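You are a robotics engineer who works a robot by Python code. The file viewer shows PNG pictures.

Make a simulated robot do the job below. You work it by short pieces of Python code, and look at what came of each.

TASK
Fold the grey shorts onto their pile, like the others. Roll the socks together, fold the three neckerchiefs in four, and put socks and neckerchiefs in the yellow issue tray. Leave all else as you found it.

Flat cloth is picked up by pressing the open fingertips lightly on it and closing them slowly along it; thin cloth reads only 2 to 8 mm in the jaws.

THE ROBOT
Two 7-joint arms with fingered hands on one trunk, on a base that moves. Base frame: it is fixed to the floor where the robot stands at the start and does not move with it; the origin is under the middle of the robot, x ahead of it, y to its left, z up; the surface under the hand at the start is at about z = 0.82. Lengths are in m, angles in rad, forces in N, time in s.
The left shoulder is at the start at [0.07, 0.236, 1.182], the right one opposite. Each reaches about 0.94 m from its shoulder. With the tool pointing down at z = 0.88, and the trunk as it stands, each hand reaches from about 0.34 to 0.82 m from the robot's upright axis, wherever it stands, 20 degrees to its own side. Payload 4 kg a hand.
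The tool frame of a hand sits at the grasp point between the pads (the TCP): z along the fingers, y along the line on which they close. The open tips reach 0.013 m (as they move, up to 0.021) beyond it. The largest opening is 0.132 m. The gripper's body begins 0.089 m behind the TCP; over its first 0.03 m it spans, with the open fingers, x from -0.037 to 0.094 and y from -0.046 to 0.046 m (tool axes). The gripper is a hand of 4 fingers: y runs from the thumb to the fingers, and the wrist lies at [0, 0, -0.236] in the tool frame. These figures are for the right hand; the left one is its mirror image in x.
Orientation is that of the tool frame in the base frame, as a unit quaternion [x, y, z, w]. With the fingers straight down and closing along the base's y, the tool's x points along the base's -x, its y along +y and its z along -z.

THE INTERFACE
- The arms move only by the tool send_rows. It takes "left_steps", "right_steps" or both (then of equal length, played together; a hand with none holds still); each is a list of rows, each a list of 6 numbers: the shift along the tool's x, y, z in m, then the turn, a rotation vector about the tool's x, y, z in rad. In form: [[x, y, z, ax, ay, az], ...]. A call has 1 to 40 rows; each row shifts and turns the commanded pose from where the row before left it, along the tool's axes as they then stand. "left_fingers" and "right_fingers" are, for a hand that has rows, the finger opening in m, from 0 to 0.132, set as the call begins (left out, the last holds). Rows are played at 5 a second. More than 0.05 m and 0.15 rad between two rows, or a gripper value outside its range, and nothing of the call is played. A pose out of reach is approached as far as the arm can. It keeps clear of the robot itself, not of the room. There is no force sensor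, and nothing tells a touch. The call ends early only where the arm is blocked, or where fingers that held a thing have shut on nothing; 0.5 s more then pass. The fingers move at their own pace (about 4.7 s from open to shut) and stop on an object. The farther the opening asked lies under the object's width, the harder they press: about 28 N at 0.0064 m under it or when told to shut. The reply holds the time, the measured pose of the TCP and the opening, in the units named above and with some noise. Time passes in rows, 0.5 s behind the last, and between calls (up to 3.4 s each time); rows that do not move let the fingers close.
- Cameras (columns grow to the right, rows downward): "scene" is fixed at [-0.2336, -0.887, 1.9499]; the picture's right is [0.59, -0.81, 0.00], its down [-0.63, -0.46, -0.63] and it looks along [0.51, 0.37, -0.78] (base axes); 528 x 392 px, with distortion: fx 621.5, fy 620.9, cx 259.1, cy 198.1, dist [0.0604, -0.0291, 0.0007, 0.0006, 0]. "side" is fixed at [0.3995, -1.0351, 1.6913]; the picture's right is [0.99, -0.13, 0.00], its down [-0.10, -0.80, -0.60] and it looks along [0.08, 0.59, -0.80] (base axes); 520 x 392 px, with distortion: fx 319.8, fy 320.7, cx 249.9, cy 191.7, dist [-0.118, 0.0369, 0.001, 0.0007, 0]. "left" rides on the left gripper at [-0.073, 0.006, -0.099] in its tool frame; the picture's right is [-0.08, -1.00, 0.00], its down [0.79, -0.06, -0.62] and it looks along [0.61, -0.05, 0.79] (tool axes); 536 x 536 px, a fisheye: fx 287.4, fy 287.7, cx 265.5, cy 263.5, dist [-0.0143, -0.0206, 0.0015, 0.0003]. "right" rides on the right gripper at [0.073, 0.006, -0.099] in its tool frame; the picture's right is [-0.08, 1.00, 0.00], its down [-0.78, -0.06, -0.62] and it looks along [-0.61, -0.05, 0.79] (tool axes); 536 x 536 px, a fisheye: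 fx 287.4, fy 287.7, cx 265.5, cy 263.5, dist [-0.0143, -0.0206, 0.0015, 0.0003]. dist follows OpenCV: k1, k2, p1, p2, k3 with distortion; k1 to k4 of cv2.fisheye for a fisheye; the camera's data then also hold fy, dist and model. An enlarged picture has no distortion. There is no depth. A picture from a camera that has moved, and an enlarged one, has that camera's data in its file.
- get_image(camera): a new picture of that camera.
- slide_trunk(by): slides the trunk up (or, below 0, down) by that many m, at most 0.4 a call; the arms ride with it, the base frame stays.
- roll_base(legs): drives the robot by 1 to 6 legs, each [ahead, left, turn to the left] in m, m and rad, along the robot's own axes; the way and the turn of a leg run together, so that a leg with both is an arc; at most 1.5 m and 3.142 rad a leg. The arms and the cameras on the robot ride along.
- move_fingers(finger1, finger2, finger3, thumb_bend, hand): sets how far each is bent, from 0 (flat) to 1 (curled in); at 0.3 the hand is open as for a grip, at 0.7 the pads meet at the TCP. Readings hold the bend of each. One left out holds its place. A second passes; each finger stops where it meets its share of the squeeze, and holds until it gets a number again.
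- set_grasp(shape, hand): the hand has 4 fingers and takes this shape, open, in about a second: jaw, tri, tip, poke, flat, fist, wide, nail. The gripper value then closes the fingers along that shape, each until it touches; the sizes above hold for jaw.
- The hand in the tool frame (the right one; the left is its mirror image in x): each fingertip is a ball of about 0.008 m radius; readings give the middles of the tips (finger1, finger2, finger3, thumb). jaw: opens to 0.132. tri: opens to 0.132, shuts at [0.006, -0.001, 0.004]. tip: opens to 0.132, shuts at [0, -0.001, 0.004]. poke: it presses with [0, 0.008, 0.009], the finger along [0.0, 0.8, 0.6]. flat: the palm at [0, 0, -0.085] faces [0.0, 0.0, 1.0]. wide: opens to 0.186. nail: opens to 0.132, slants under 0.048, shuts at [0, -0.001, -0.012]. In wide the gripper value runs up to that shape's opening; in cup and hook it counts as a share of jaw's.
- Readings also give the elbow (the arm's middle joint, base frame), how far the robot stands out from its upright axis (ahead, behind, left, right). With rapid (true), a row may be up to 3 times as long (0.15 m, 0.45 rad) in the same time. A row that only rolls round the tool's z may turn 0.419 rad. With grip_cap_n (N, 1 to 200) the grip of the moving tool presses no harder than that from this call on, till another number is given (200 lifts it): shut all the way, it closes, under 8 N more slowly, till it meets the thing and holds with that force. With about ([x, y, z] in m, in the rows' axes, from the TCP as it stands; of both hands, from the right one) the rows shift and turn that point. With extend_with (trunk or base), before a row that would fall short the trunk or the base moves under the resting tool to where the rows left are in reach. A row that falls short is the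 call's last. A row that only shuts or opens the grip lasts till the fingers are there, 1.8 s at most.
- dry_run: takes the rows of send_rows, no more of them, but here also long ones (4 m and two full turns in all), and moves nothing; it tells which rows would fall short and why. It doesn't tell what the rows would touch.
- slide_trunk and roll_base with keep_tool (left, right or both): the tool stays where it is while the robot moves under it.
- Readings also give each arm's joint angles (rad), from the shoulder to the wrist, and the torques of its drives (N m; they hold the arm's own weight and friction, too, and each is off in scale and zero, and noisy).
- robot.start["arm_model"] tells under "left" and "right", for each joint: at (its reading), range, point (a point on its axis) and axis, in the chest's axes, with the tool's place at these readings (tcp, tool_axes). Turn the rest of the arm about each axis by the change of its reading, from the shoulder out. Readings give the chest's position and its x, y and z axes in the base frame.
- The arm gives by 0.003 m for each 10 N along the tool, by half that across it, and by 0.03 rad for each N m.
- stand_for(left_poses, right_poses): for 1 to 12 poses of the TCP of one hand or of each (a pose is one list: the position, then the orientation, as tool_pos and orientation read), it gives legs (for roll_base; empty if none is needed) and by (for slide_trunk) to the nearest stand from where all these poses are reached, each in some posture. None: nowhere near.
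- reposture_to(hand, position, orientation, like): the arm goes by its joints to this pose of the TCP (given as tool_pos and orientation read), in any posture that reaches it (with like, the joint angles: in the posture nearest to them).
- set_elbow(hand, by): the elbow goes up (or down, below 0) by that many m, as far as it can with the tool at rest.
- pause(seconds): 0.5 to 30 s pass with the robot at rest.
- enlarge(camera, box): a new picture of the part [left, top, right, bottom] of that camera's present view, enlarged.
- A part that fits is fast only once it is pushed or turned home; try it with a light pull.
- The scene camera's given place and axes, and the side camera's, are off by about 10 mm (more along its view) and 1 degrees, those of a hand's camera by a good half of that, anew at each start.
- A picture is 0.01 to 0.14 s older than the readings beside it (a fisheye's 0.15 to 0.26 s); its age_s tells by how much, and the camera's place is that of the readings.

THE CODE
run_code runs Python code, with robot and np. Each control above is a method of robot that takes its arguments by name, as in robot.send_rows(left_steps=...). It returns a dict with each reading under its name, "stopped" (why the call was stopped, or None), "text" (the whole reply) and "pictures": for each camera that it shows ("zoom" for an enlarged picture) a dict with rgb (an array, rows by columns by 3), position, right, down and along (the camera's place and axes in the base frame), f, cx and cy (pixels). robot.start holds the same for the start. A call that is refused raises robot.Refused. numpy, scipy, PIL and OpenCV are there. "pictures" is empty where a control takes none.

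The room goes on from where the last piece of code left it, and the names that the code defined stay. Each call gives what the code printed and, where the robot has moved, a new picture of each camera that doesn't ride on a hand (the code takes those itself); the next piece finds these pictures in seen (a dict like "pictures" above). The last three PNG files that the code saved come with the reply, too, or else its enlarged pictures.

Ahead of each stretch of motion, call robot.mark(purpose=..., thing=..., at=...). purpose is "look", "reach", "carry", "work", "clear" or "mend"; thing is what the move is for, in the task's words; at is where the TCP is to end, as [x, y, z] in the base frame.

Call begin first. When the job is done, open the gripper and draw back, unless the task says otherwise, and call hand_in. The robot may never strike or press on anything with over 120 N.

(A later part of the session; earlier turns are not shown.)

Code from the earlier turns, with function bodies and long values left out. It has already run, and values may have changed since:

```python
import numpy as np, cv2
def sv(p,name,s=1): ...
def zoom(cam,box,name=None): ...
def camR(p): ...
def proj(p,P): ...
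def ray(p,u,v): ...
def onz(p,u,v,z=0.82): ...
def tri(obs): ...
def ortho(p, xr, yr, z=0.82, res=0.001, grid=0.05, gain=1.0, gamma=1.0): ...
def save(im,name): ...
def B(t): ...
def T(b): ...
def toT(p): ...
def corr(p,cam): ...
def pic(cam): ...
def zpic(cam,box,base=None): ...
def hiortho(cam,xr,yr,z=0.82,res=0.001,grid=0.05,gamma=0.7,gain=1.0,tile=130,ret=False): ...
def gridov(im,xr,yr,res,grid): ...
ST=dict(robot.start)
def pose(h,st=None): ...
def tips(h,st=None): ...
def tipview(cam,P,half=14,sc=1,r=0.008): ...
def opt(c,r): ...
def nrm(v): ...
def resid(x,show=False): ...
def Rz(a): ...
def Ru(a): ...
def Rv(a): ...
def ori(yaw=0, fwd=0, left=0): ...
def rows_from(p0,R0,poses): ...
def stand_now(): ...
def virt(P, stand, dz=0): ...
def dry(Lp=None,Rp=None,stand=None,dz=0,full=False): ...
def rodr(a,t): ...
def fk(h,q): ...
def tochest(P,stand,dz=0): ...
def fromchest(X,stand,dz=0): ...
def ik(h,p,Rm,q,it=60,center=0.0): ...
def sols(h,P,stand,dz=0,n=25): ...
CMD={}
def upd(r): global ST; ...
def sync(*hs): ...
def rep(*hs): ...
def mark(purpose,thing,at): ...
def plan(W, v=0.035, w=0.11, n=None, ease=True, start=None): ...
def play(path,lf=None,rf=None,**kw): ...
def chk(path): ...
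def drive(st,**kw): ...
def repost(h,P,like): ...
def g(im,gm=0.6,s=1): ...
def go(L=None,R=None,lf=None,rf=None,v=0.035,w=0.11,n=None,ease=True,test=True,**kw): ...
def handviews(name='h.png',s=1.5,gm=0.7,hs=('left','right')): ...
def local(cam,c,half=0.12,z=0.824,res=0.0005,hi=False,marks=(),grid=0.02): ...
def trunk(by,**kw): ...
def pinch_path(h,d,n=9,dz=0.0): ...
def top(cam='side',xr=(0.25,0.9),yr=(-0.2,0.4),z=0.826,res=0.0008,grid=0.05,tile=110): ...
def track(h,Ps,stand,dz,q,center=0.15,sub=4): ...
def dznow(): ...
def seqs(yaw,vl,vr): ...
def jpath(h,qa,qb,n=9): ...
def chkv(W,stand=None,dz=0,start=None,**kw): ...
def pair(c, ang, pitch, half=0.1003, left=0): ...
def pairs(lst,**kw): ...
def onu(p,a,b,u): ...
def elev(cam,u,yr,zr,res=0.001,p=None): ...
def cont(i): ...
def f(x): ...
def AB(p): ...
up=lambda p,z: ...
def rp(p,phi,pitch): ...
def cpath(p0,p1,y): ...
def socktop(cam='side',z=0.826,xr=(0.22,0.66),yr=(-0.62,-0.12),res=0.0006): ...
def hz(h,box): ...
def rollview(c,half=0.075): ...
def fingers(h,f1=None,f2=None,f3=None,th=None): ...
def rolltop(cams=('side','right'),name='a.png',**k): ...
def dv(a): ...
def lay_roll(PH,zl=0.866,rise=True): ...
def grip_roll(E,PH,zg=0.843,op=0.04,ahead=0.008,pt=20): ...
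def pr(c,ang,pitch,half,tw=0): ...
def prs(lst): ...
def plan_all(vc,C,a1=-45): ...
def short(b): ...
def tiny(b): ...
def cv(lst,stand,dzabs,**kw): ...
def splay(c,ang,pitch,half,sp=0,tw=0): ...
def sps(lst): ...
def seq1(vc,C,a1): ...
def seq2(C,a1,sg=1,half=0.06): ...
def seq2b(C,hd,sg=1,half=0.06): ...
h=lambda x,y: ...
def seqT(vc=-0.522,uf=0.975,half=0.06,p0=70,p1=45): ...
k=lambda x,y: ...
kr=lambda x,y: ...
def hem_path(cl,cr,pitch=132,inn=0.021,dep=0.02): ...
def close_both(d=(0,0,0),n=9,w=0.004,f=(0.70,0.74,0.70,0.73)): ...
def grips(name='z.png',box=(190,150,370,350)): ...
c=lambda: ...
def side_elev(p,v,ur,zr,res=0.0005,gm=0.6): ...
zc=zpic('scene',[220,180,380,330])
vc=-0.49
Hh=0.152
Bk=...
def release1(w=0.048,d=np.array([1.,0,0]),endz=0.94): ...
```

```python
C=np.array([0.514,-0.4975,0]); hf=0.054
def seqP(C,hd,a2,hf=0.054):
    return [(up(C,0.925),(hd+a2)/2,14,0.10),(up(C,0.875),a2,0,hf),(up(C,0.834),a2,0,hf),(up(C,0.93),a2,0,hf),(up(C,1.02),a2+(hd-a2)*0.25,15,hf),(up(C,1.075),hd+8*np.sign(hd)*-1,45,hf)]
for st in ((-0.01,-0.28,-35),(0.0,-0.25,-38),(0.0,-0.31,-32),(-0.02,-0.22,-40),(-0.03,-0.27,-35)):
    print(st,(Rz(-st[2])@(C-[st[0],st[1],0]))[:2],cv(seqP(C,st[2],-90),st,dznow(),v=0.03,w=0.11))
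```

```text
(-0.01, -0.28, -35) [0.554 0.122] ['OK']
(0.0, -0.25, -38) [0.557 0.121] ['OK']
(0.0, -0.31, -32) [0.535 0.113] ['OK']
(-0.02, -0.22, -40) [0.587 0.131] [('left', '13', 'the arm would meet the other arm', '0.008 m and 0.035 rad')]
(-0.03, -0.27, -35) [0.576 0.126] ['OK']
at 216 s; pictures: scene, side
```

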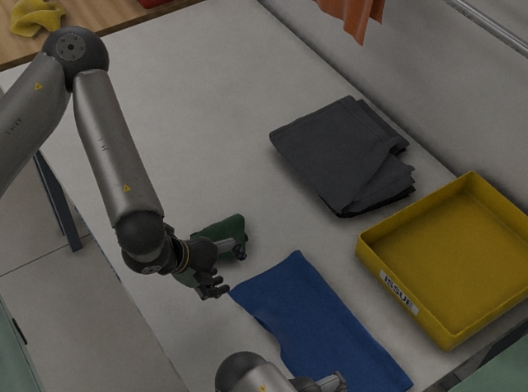

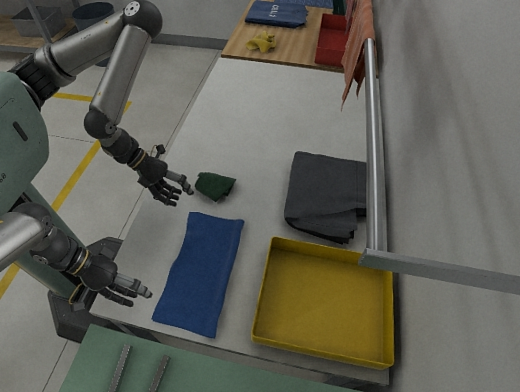

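```python
mark('reach','blue neckerchief',up(C,0.845))
drive((-0.005,-0.29,-34)); rep()
S=seqP(C,-34,-90); print(cv(S,tuple(stand_now()),dznow(),v=0.03,w=0.11))
go(*prs(S[:2]+[(up(C,0.842),-90,0,hf)]),v=0.03,w=0.11); rep(); handviews()
```

```text
stand [ -0.008  -0.291 -34.059]
left p [ 0.483 -0.464  0.933] dev [0. 0. 0.] rot [0. 0. 0.] w 0.0481 q [ 2.    0.44 -2.11  2.39 -1.28 -0.64  0.35] elb [ 0.5  -0.2   1.33]
right p [ 0.313 -0.717  0.934] dev [0. 0. 0.] rot [0. 0. 0.] w 0.0473 q [ 1.98  0.64 -2.11  2.43 -1.26 -0.68  0.18] elb [ 0.05 -0.83  1.31]
['OK']
left p [ 0.569 -0.498  0.842] dev [ 0.9 -0.2  0.4] rot [-0.002  0.002  0.003] w 0.0481 q [ 1.78  0.38 -2.09  1.46 -1.15  0.24 -1.47] elb [ 0.51 -0.23  1.26]
right p [ 0.462 -0.497  0.842] dev [1.6 0.6 0. ] rot [-0.001  0.004  0.005] w 0.0473 q [ 1.74 -0.13 -1.98  1.38 -1.18  0.24  0.92] elb [ 0.24 -0.66  1.25]
at 222 s; pictures: scene, side, h.png
```

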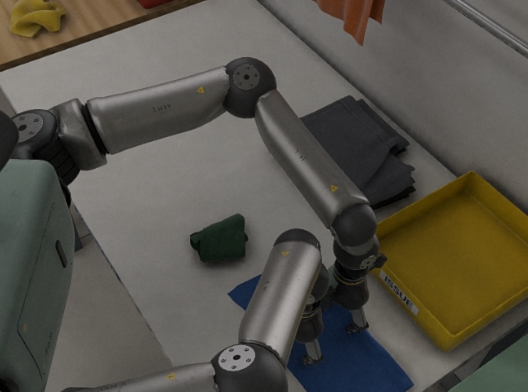

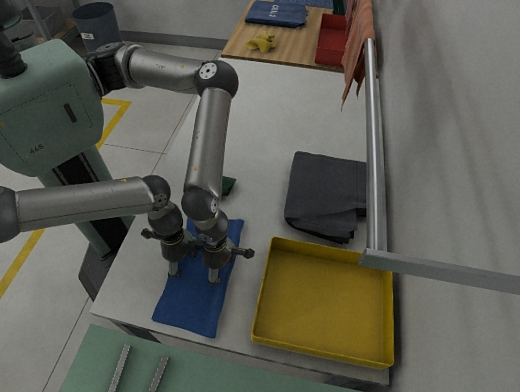

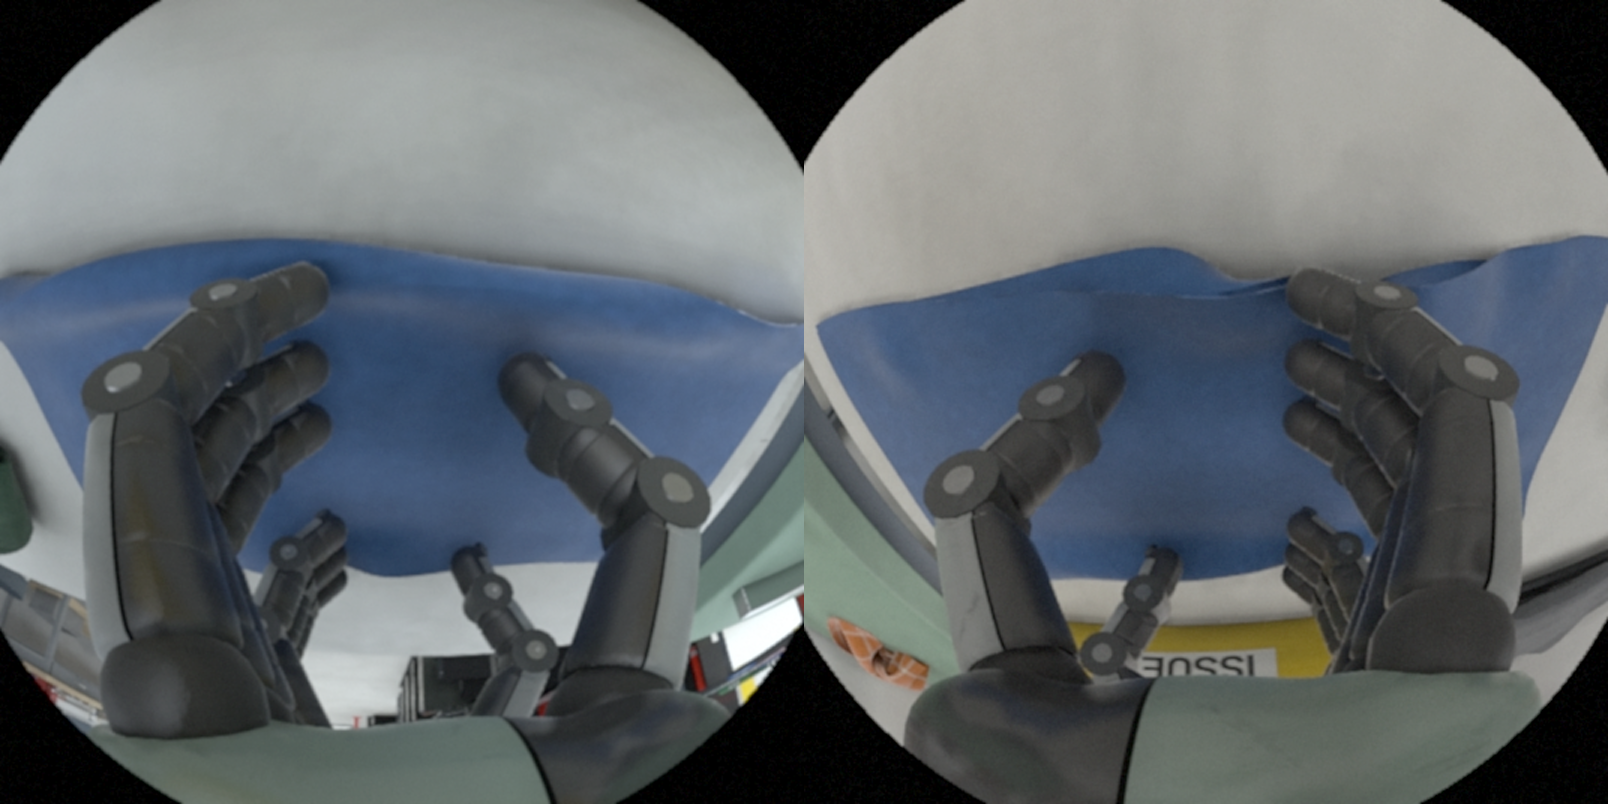

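```python
C=np.array([0.516,-0.4975,0])
go(*prs([(up(C,0.8335),-90,0,hf-0.0005)]),n=3); rep()
print(tips('left'),tips('right'))
z=zpic('side',[140,215,260,345]); im=np.ascontiguousarray(g(z['rgb'],0.7,2))
for hh in('left','right'):
    for t in tips(hh):
        x,y=proj(z,t); cv2.circle(im,(int(2*x),int(2*y)),4,(255,0,0),-1)
save(im,'a.png'); handviews()
```

```text
left p [ 0.57  -0.498  0.834] dev [ 0.8 -0.2  0.7] rot [0.    0.    0.003] w 0.0481 q [ 1.76  0.38 -2.1   1.44 -1.14  0.23 -1.48] elb [ 0.52 -0.24  1.26]
right p [ 0.464 -0.497  0.837] dev [1.2 0.  3. ] rot [0.003 0.005 0.005] w 0.0475 q [ 1.73 -0.13 -1.99  1.35 -1.17  0.25  0.91] elb [ 0.24 -0.65  1.25]
[[ 0.593 -0.466  0.829]
 [ 0.571 -0.465  0.83 ]
 [ 0.547 -0.466  0.829]
 [ 0.57  -0.531  0.831]] [[ 0.44  -0.466  0.832]
 [ 0.463 -0.466  0.832]
 [ 0.486 -0.465  0.831]
 [ 0.464 -0.531  0.832]]
at 224 s; pictures: scene, side, a.png, h.png
```

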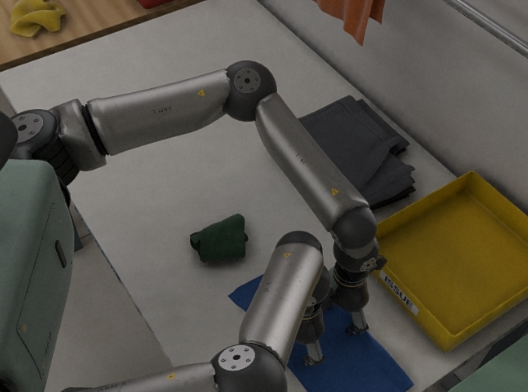

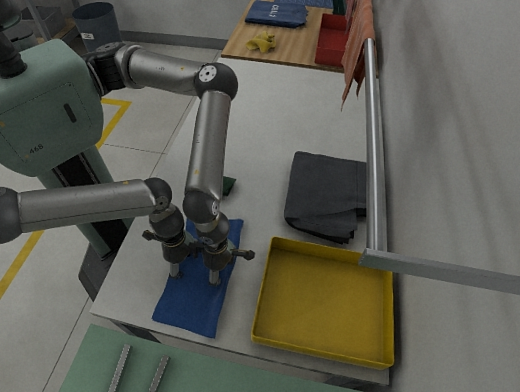

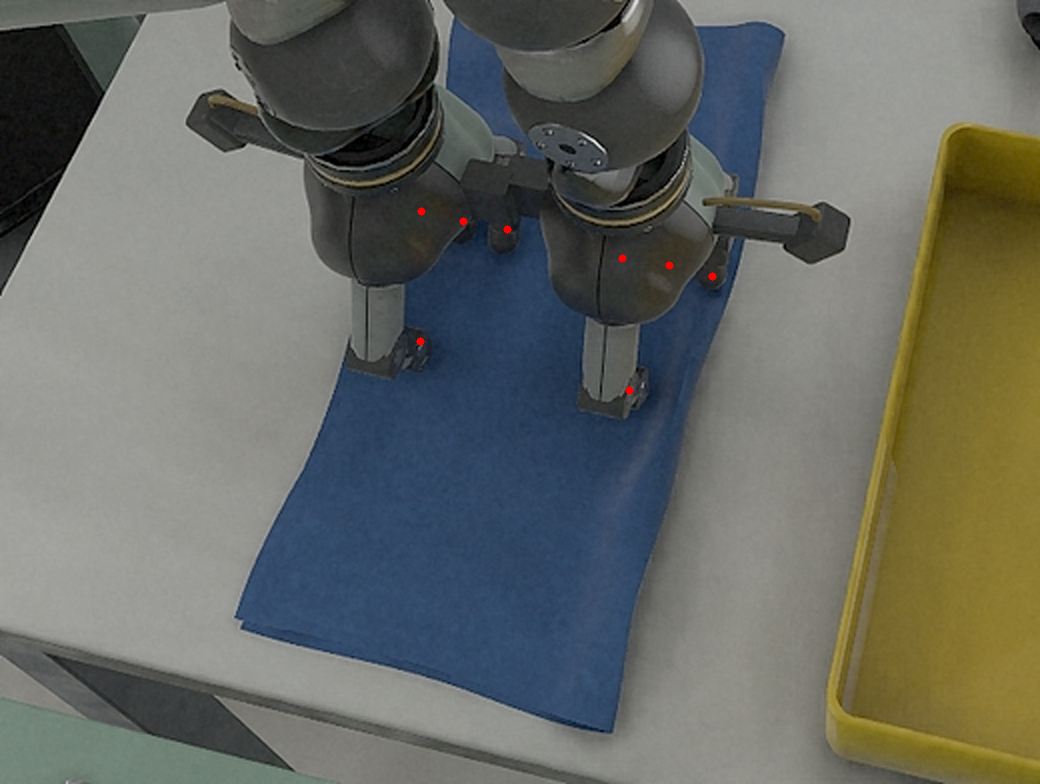

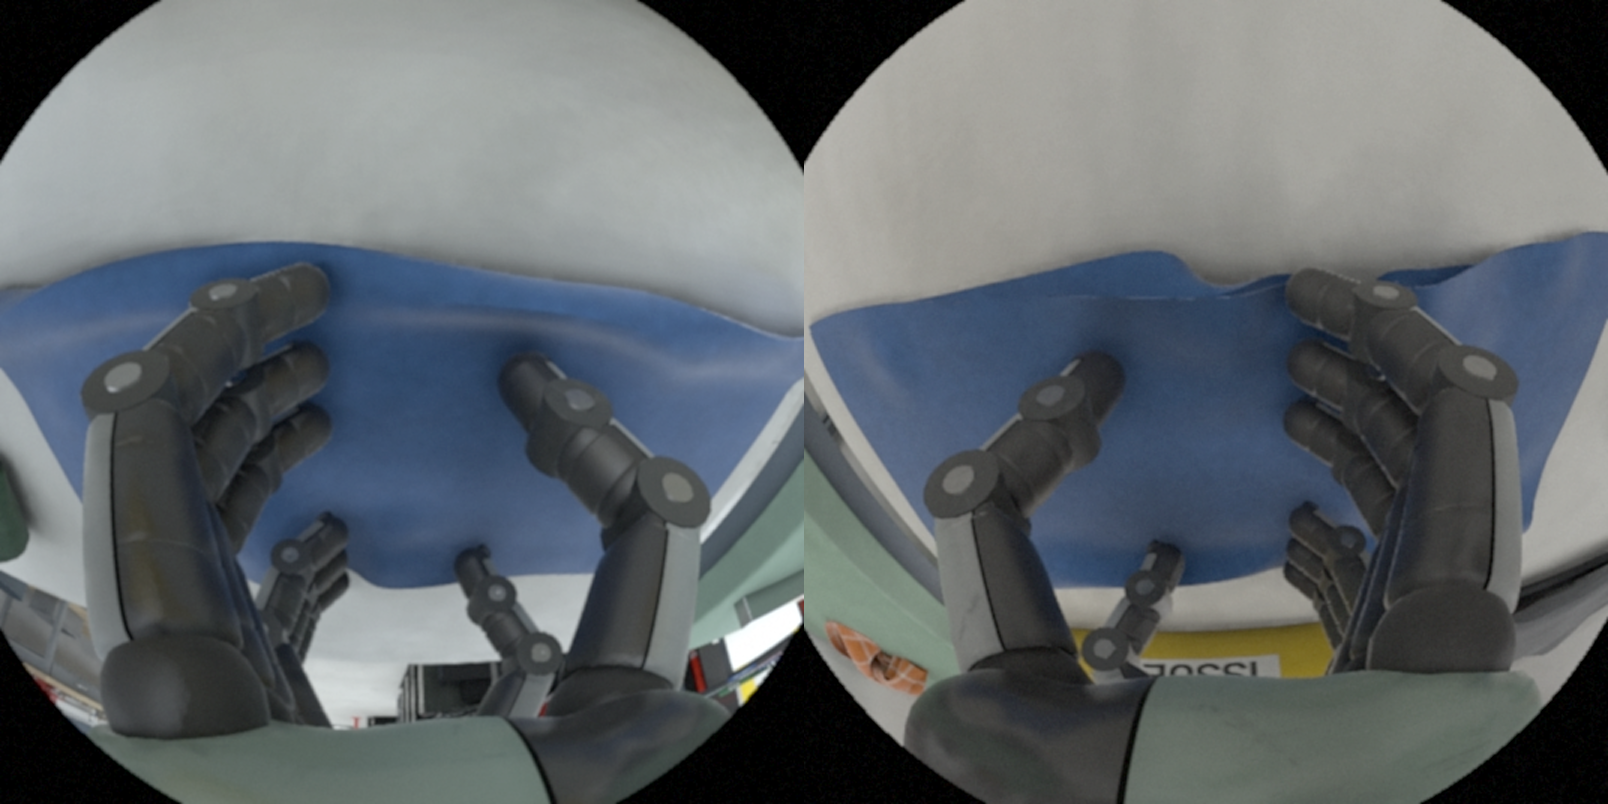

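```python
mark('work','blue neckerchief',CMD['left'][0])
play({'left':pinch_path('left',(0,0,0),8,-0.002),'right':pinch_path('right',(0,0,0),8,0.0003)},0.005,0.005); rep()
handviews('h1.png')
for hh in('left','right'): fingers(hh,0.69,0.73,0.69,0.72)
rep(); print(ST['left_bend'],ST['right_bend']); grips()
z=zpic('side',[140,215,260,345]); save(g(z['rgb'],0.7,2),'a.png')
```

```text
left p [ 0.57  -0.497  0.834] dev [0.6 0.2 2.3] rot [-0.002  0.002  0.001] w 0.004 q [ 1.76  0.38 -2.1   1.44 -1.14  0.23 -1.48] elb [ 0.51 -0.23  1.26]
right p [ 0.464 -0.497  0.836] dev [1.6 0.5 2.3] rot [0.    0.    0.005] w 0.0043 q [ 1.73 -0.13 -1.99  1.36 -1.17  0.24  0.91] elb [ 0.24 -0.65  1.25]
left p [ 0.57  -0.498  0.834] dev [ 0.9 -0.4  2.3] rot [-0.002 -0.     0.003] w 0.014 q [ 1.76  0.38 -2.1   1.44 -1.14  0.23 -1.48] elb [ 0.51 -0.23  1.26]
right p [ 0.464 -0.497  0.836] dev [ 1.3 -0.   2.3] rot [-0.002  0.002  0.003] w 0.0144 q [ 1.73 -0.13 -1.99  1.36 -1.17  0.24  0.91] elb [ 0.24 -0.65  1.25]
[0.7, 0.69, 0.69, 0.7] [0.7, 0.69, 0.69, 0.69]
at 230 s; pictures: scene, side, h1.png, z.png, a.png
```

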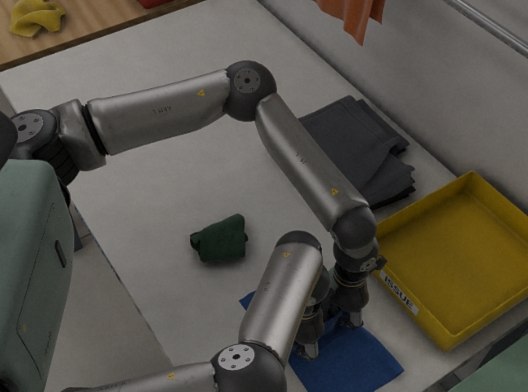

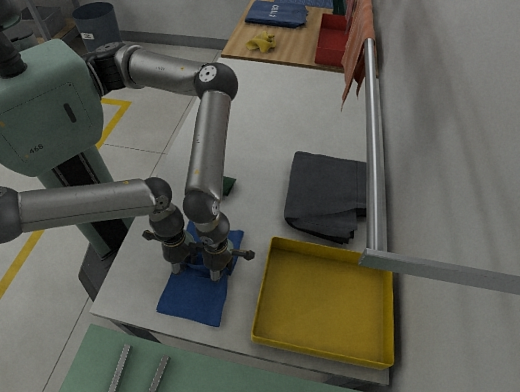

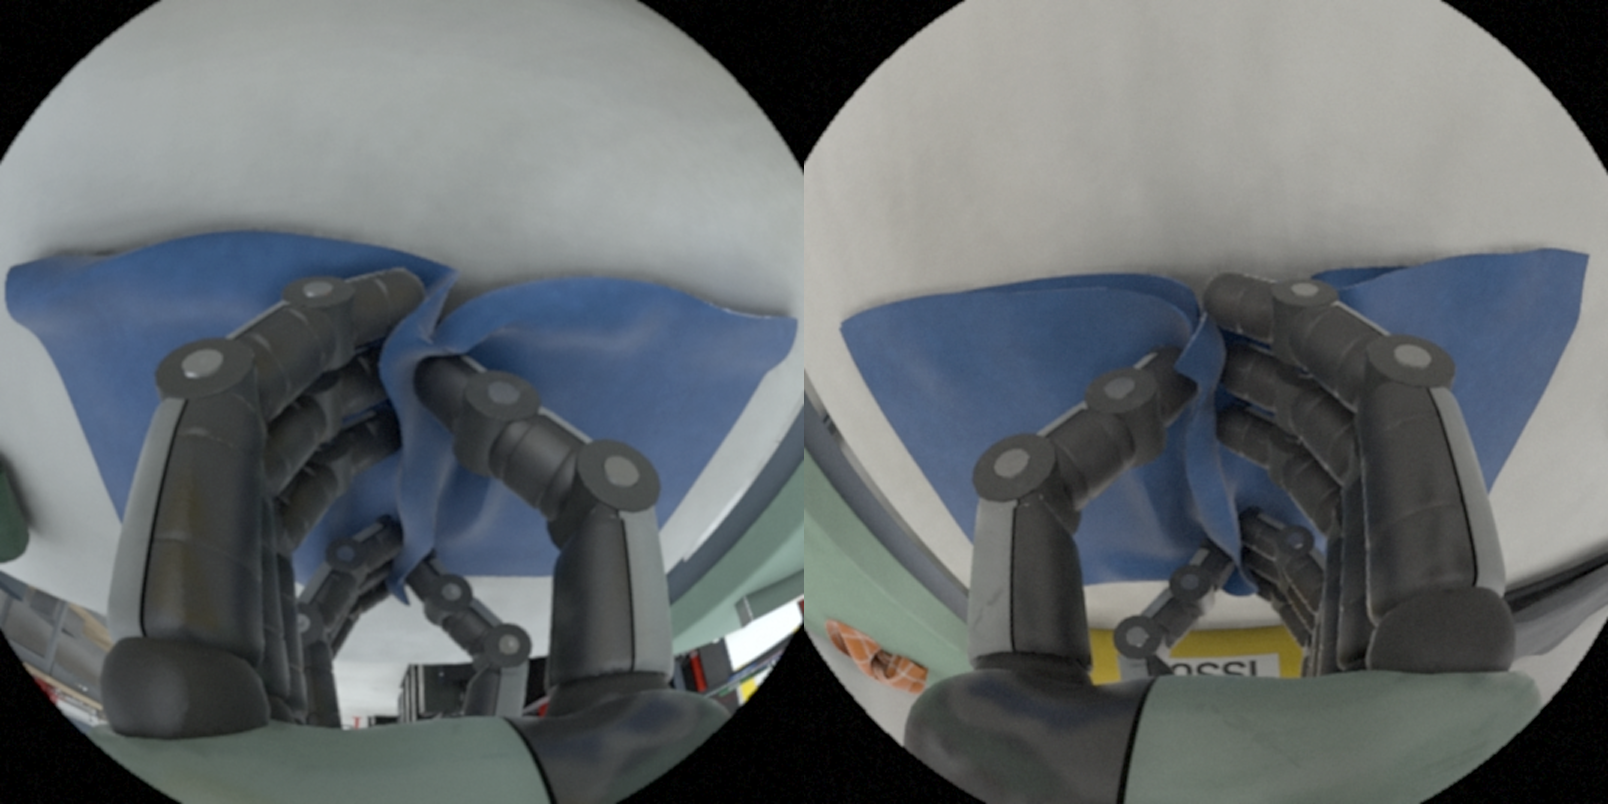

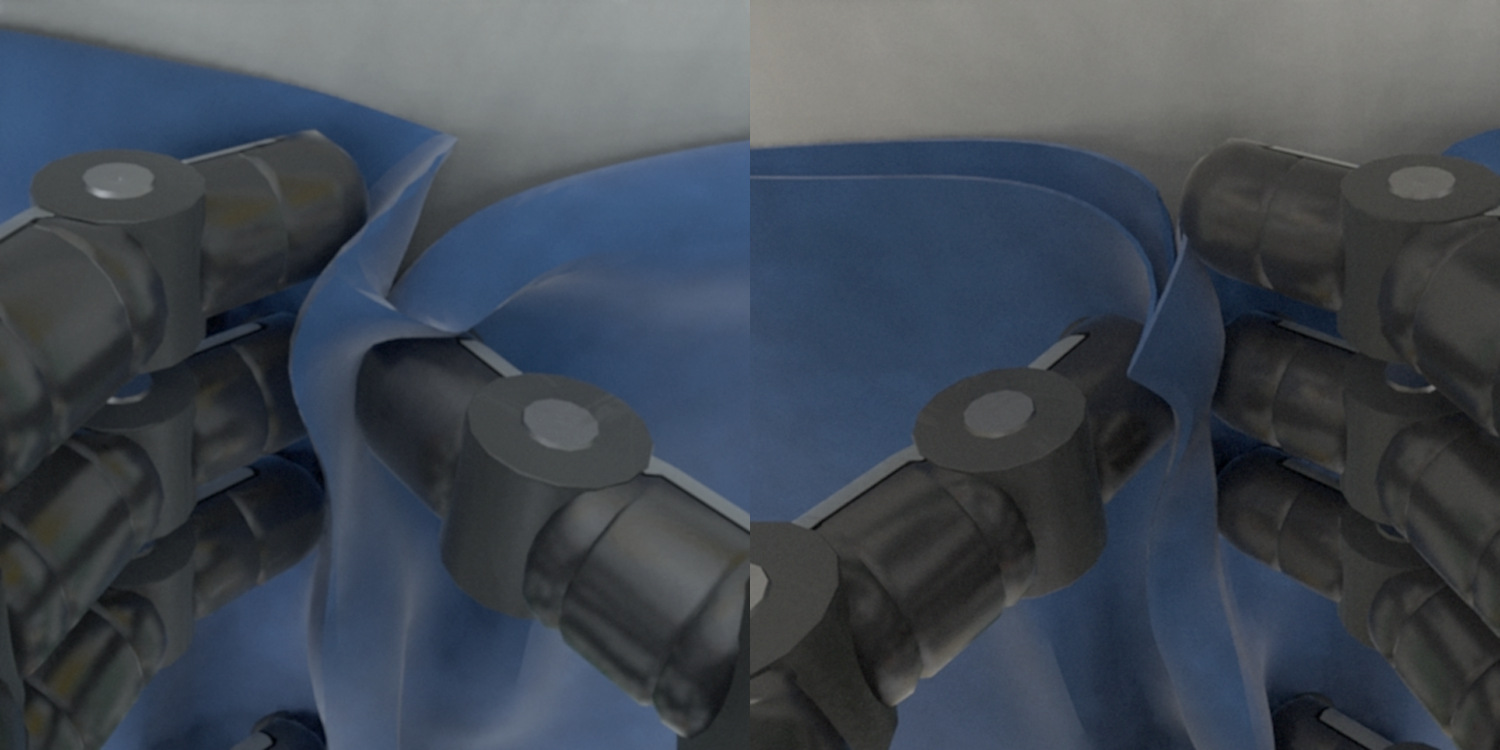

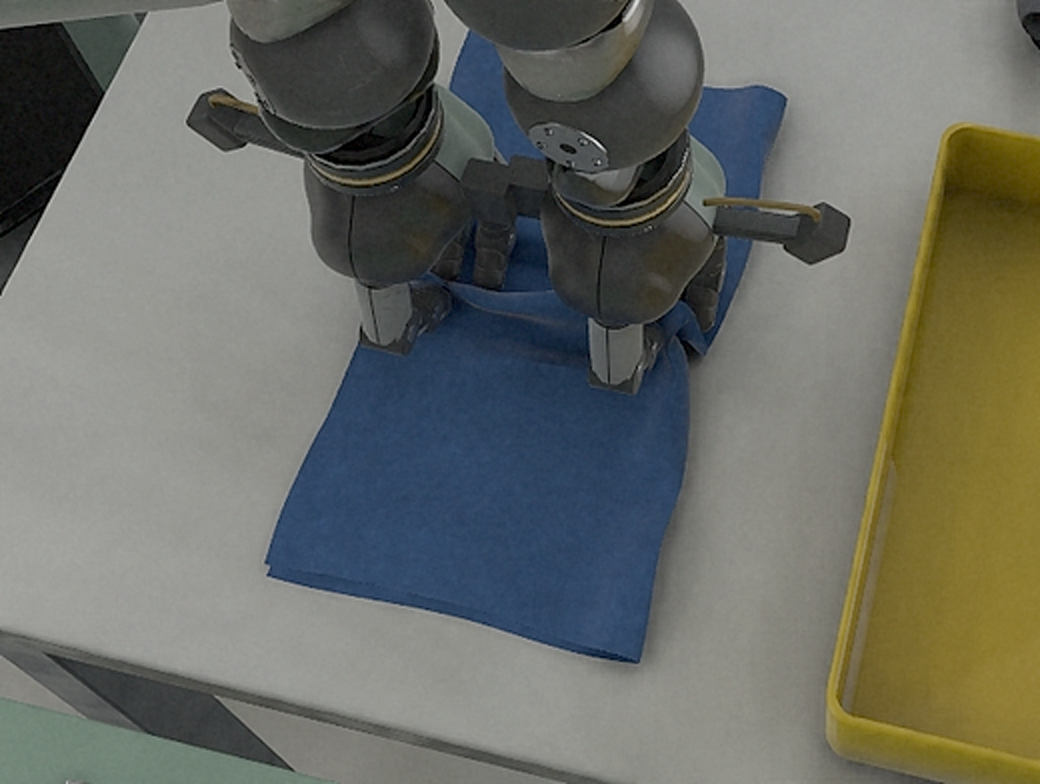

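```python
hf=0.0535
def relp(x,y,z,st=None):
    st=stand_now() if st is None else st
    return Rz(st[2])@np.array([x,y,0])+[st[0],st[1],z]
E=relp(0.60,0.04,1.075); print(E)
S=[(up(C,0.90),-90,0,hf),(up(C,0.985),-88,3,hf),(up((C+E)/2,1.05),-62,22,hf),(E,-26,45,hf)]
print(cv(S,tuple(stand_now()),dznow(),v=0.028,w=0.1))
mark('carry','blue neckerchief',E)
go(*prs(S),v=0.028,w=0.1); rep(); handviews()
z=zpic('side',[110,200,290,380]); save(g(z['rgb'],0.7,2),'a.png')
```

```text
[ 0.512 -0.592  1.075]
['OK']
left p [ 0.536 -0.544  1.076] dev [0.2 0.  0.8] rot [-0.002 -0.003 -0.001] w 0.0149 q [ 2.32  0.3  -2.06  2.1  -1.25 -0.26  0.3 ] elb [ 0.44 -0.22  1.43]
right p [ 0.49  -0.641  1.076] dev [ 1.  -0.4  0.6] rot [-0.004  0.008 -0.003] w 0.0151 q [ 2.4   0.18 -2.17  2.01 -0.92 -0.21  0.07] elb [ 0.11 -0.69  1.45]
at 235 s; pictures: scene, side, h.png, a.png
```

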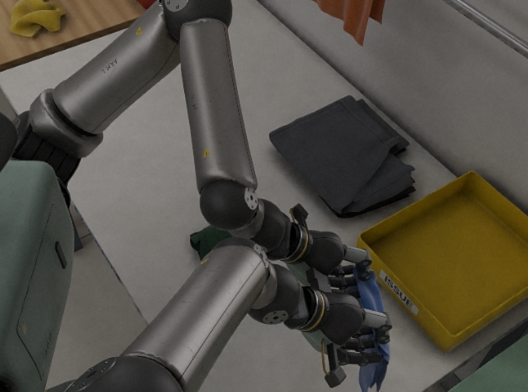

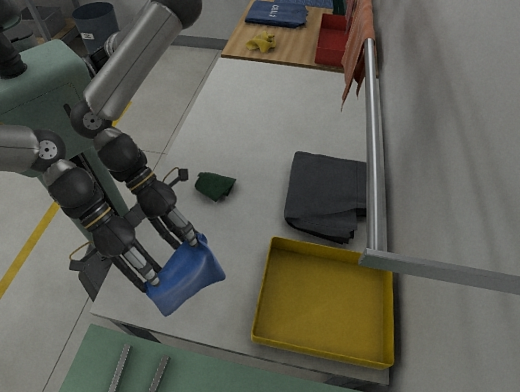

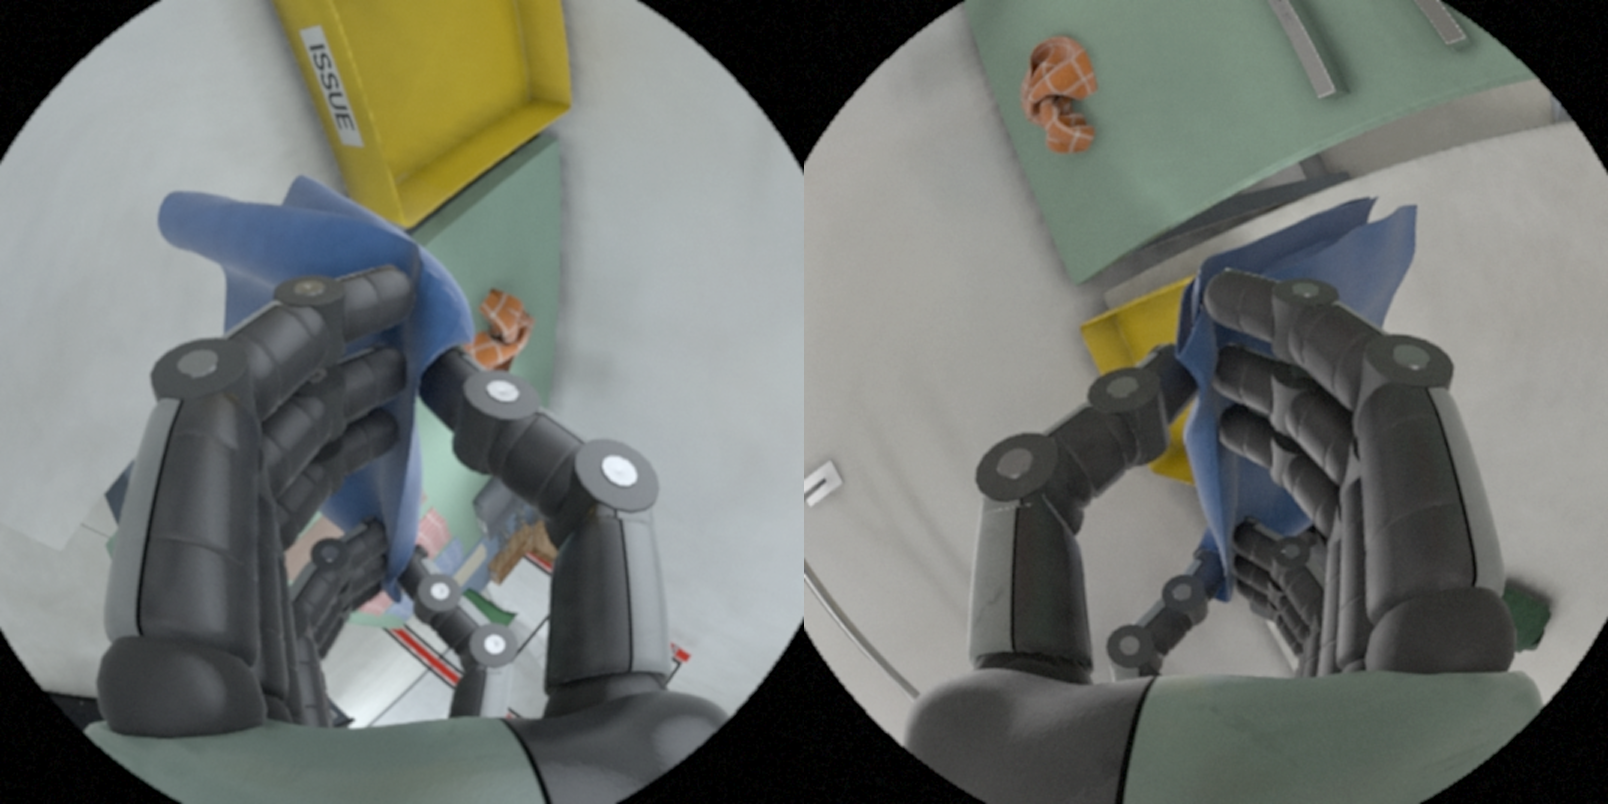

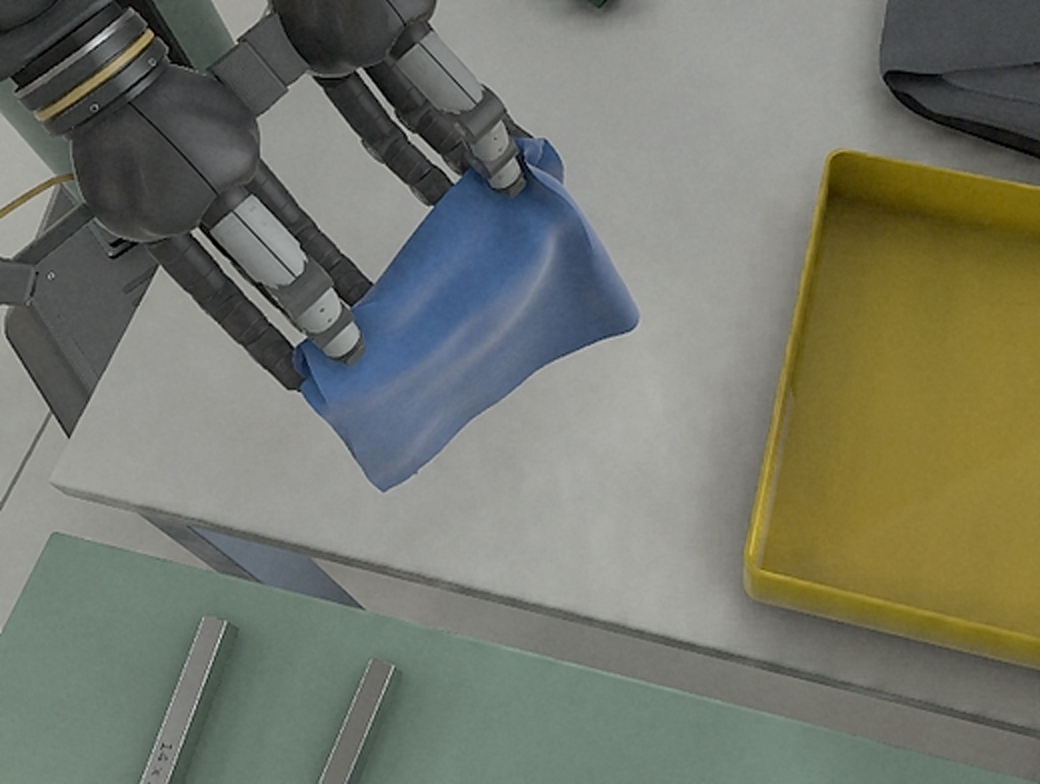

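```python
vt=-0.522; ST_T=(0.05,-0.395,-8)
def seqT(uf=0.975,p0=78,p1=48,dzz=0.0,half=0.0535):
    return [((0.80,vt+0.02,1.08+dzz),0,62,half),((uf-0.02,vt,1.055+dzz),0,p0,half),((uf,vt,1.01+dzz),0,p0,half),((uf-0.045,vt,0.95+dzz),0,p0-5,half),((uf-0.10,vt,0.895+dzz),0,(p0+p1)/2,half),((uf-0.14,vt,0.858+dzz),0,p1,half),((uf-0.18,vt,0.91+dzz),0,p1,half)]
print(cv(seqT(),ST_T,dznow(),v=0.03,w=0.1))
mark('carry','blue neckerchief',(0.835,vt,0.858))
drive(ST_T); rep()
print(cv(seqT(),tuple(stand_now()),dznow(),v=0.03,w=0.1),cv(seqT(0.99),tuple(stand_now()),dznow(),v=0.03,w=0.1))
go(*prs(seqT()[:2]+[((0.975,vt,1.02),0,78,0.0535)]),v=0.033,w=0.1); rep()
```

```text
['OK']
stand [ 0.051 -0.395 -8.047]
left p [ 0.65  -0.386  1.075] dev [0. 0. 0.] rot [0. 0. 0.] w 0.0149 q [ 2.32  0.3  -2.06  2.1  -1.25 -0.26  0.3 ] elb [ 0.42 -0.13  1.43]
right p [ 0.651 -0.492  1.075] dev [0. 0. 0.] rot [0. 0. 0.] w 0.0151 q [ 2.4   0.18 -2.17  2.01 -0.91 -0.22  0.08] elb [ 0.33 -0.71  1.45]
['OK'] ['OK']
left p [ 0.975 -0.47   1.021] dev [ 0.2 -1.2  0.8] rot [ 0.003 -0.002  0.006] w 0.0151 q [ 1.64 -0.03 -2.18  0.8  -0.44 -0.73 -0.64] elb [ 0.49 -0.26  1.21]
right p [ 0.975 -0.573  1.02 ] dev [ 0.3  2.1 -0.1] rot [0.001 0.001 0.004] w 0.0155 q [ 1.62  0.13 -2.15  0.87 -0.07 -0.51 -0.97] elb [ 0.43 -0.71  1.2 ]
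at 242 s; pictures: scene, side
```

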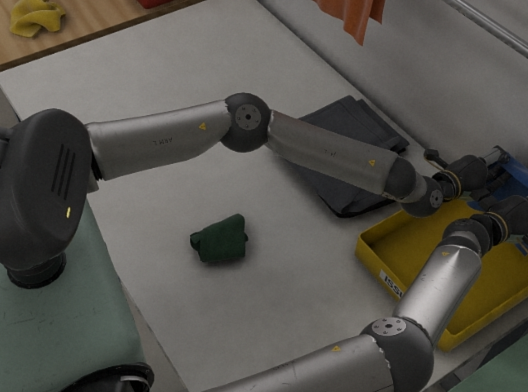

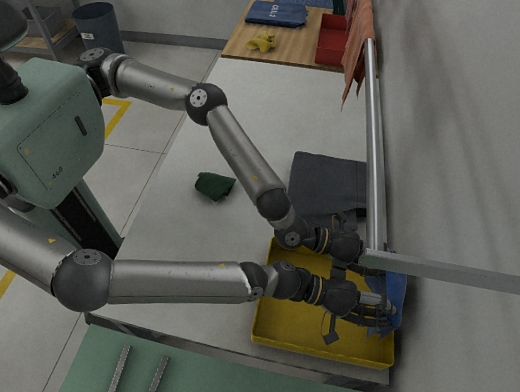

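```python
pl=pic('left'); prr=pic('right'); save(np.hstack([g(pl['rgb'],0.7,1.5),g(prr['rgb'],0.7,1.5)]),'h.png')
zs=zpic('side',[290,230,420,370]); save(g(zs['rgb'],0.7,2),'a.png')
save(np.hstack([side_elev(pl,-0.44,(0.80,1.06),(0.80,1.06)),side_elev(prr,-0.605,(0.80,1.06),(0.80,1.06)),side_elev(zs,-0.605,(0.80,1.06),(0.80,1.06))]),'e.png')
```

```text
at 243 s; pictures: h.png, a.png, e.png
```

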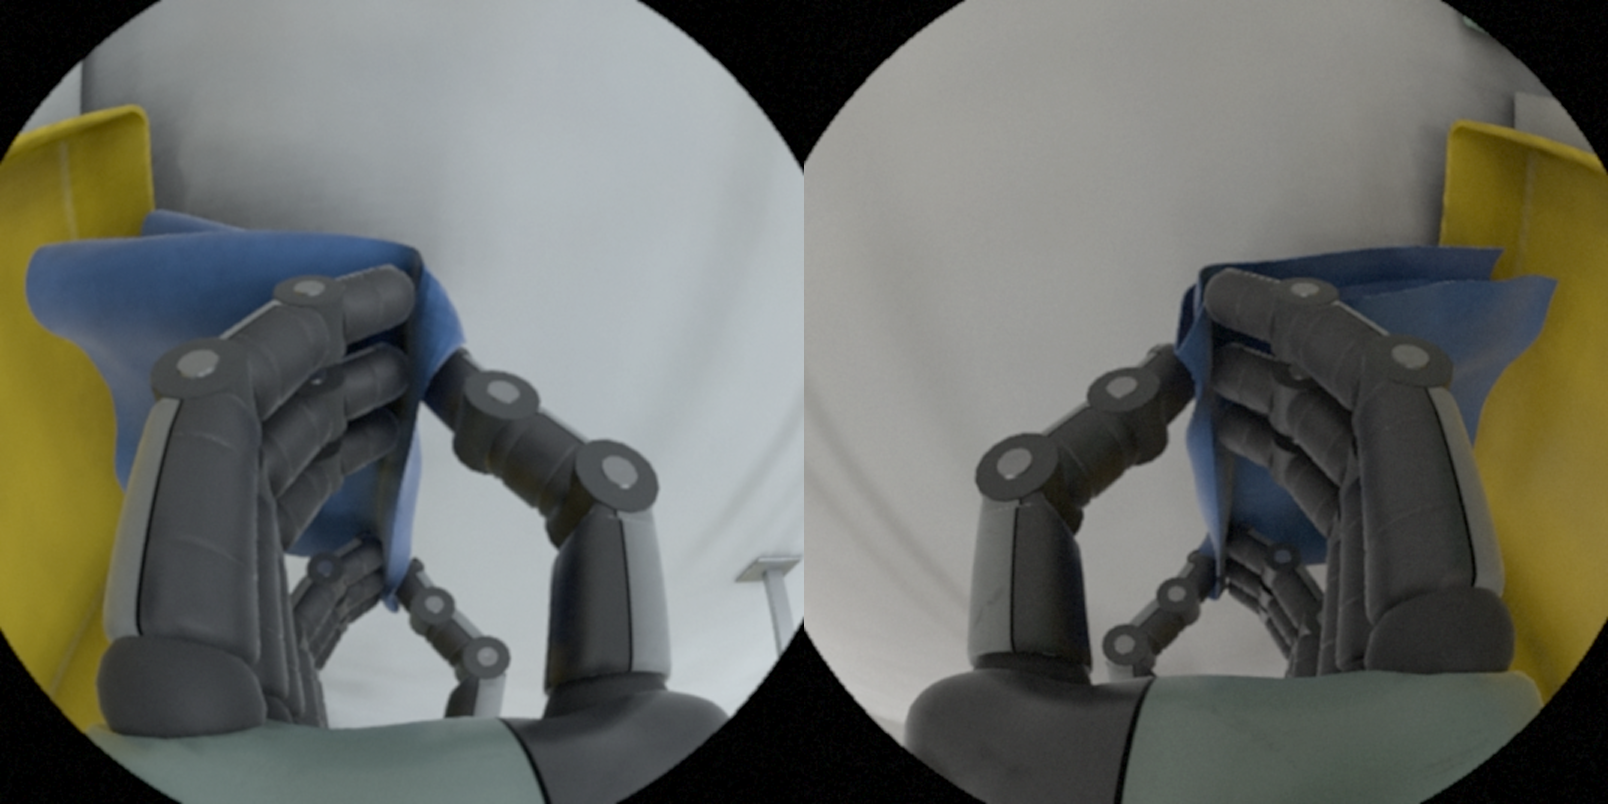

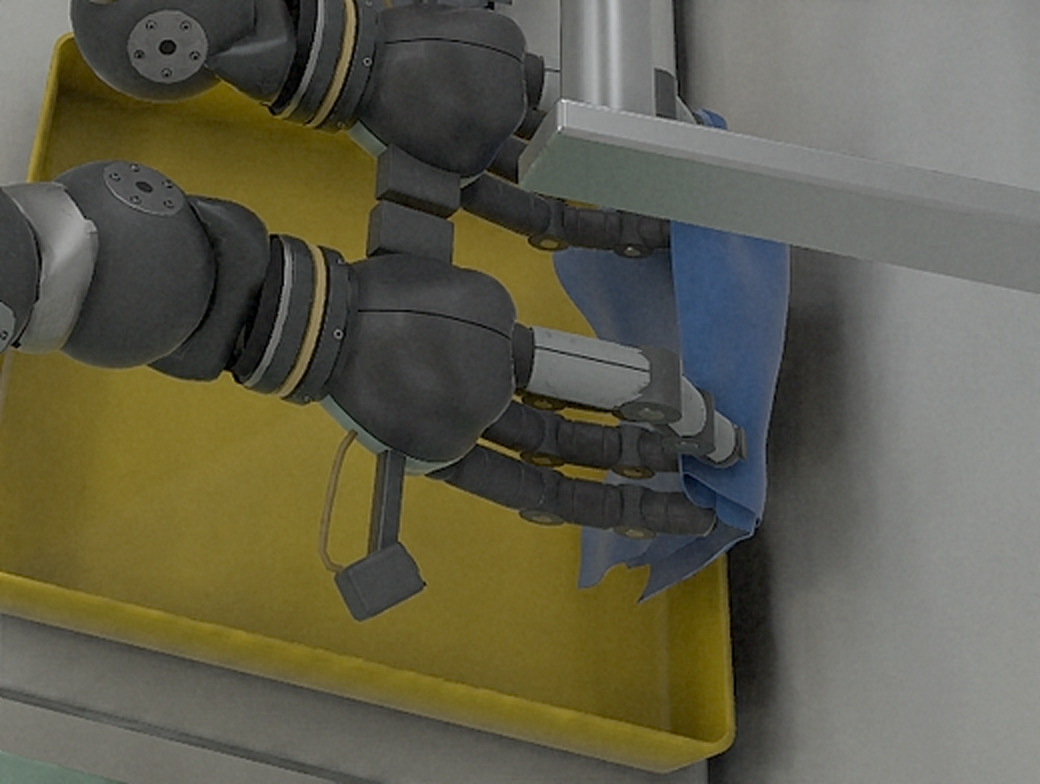

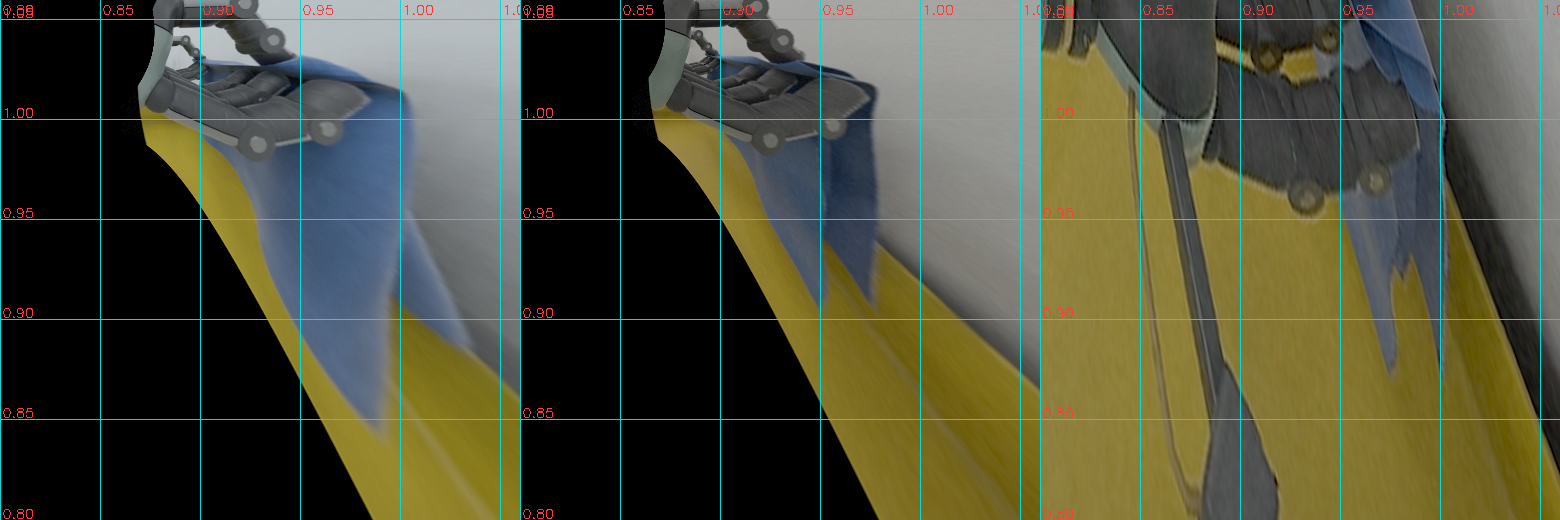

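```python
hf=0.0535
S1=[((0.962,vt,1.003),0,76,hf),((0.972,vt,0.987),0,76,hf),((0.995,vt,0.980),0,76,hf)]
S2=[((0.972,vt,0.962),0,76,hf),((0.93,vt,0.943),0,72,hf),((0.888,vt,0.906),0,63,hf),((0.858,vt,0.876),0,53,hf),((0.842,vt,0.858),0,48,hf)]
print(cv(S1+S2,tuple(stand_now()),dznow(),v=0.02,w=0.1))
go(*prs(S1),v=0.018,w=0.1); rep(); handviews('h1.png')
go(*prs(S2),v=0.02,w=0.1); rep(); handviews()
zs=zpic('side',[250,230,420,380]); save(g(zs['rgb'],0.7,2),'a.png')
```

```text
['OK']
left p [ 0.996 -0.47   0.98 ] dev [ 1.  -2.  -0.2] rot [-0.     0.001 -0.003] w 0.0151 q [ 1.5  -0.12 -2.15  0.5  -0.33 -0.59 -0.78] elb [ 0.48 -0.29  1.16]
right p [ 0.996 -0.574  0.98 ] dev [ 1.4  1.4 -0.3] rot [ 0.002 -0.002  0.006] w 0.0155 q [ 1.49  0.   -2.16  0.56 -0.05 -0.35 -0.98] elb [ 0.43 -0.66  1.16]
left p [ 0.842 -0.47   0.859] dev [-0.4 -1.3  0.5] rot [ 0.001 -0.001  0.004] w 0.0151 q [ 1.49  0.1  -1.85  1.08 -0.86 -0.69 -0.57] elb [ 0.5  -0.21  1.17]
right p [ 0.842 -0.575  0.858] dev [ 0.4  0.8 -0.2] rot [-0.003 -0.     0.003] w 0.0153 q [ 1.57  0.28 -2.03  1.22 -0.55 -0.46 -0.84] elb [ 0.42 -0.76  1.2 ]
at 250 s; pictures: scene, side, h1.png, h.png, a.png
```

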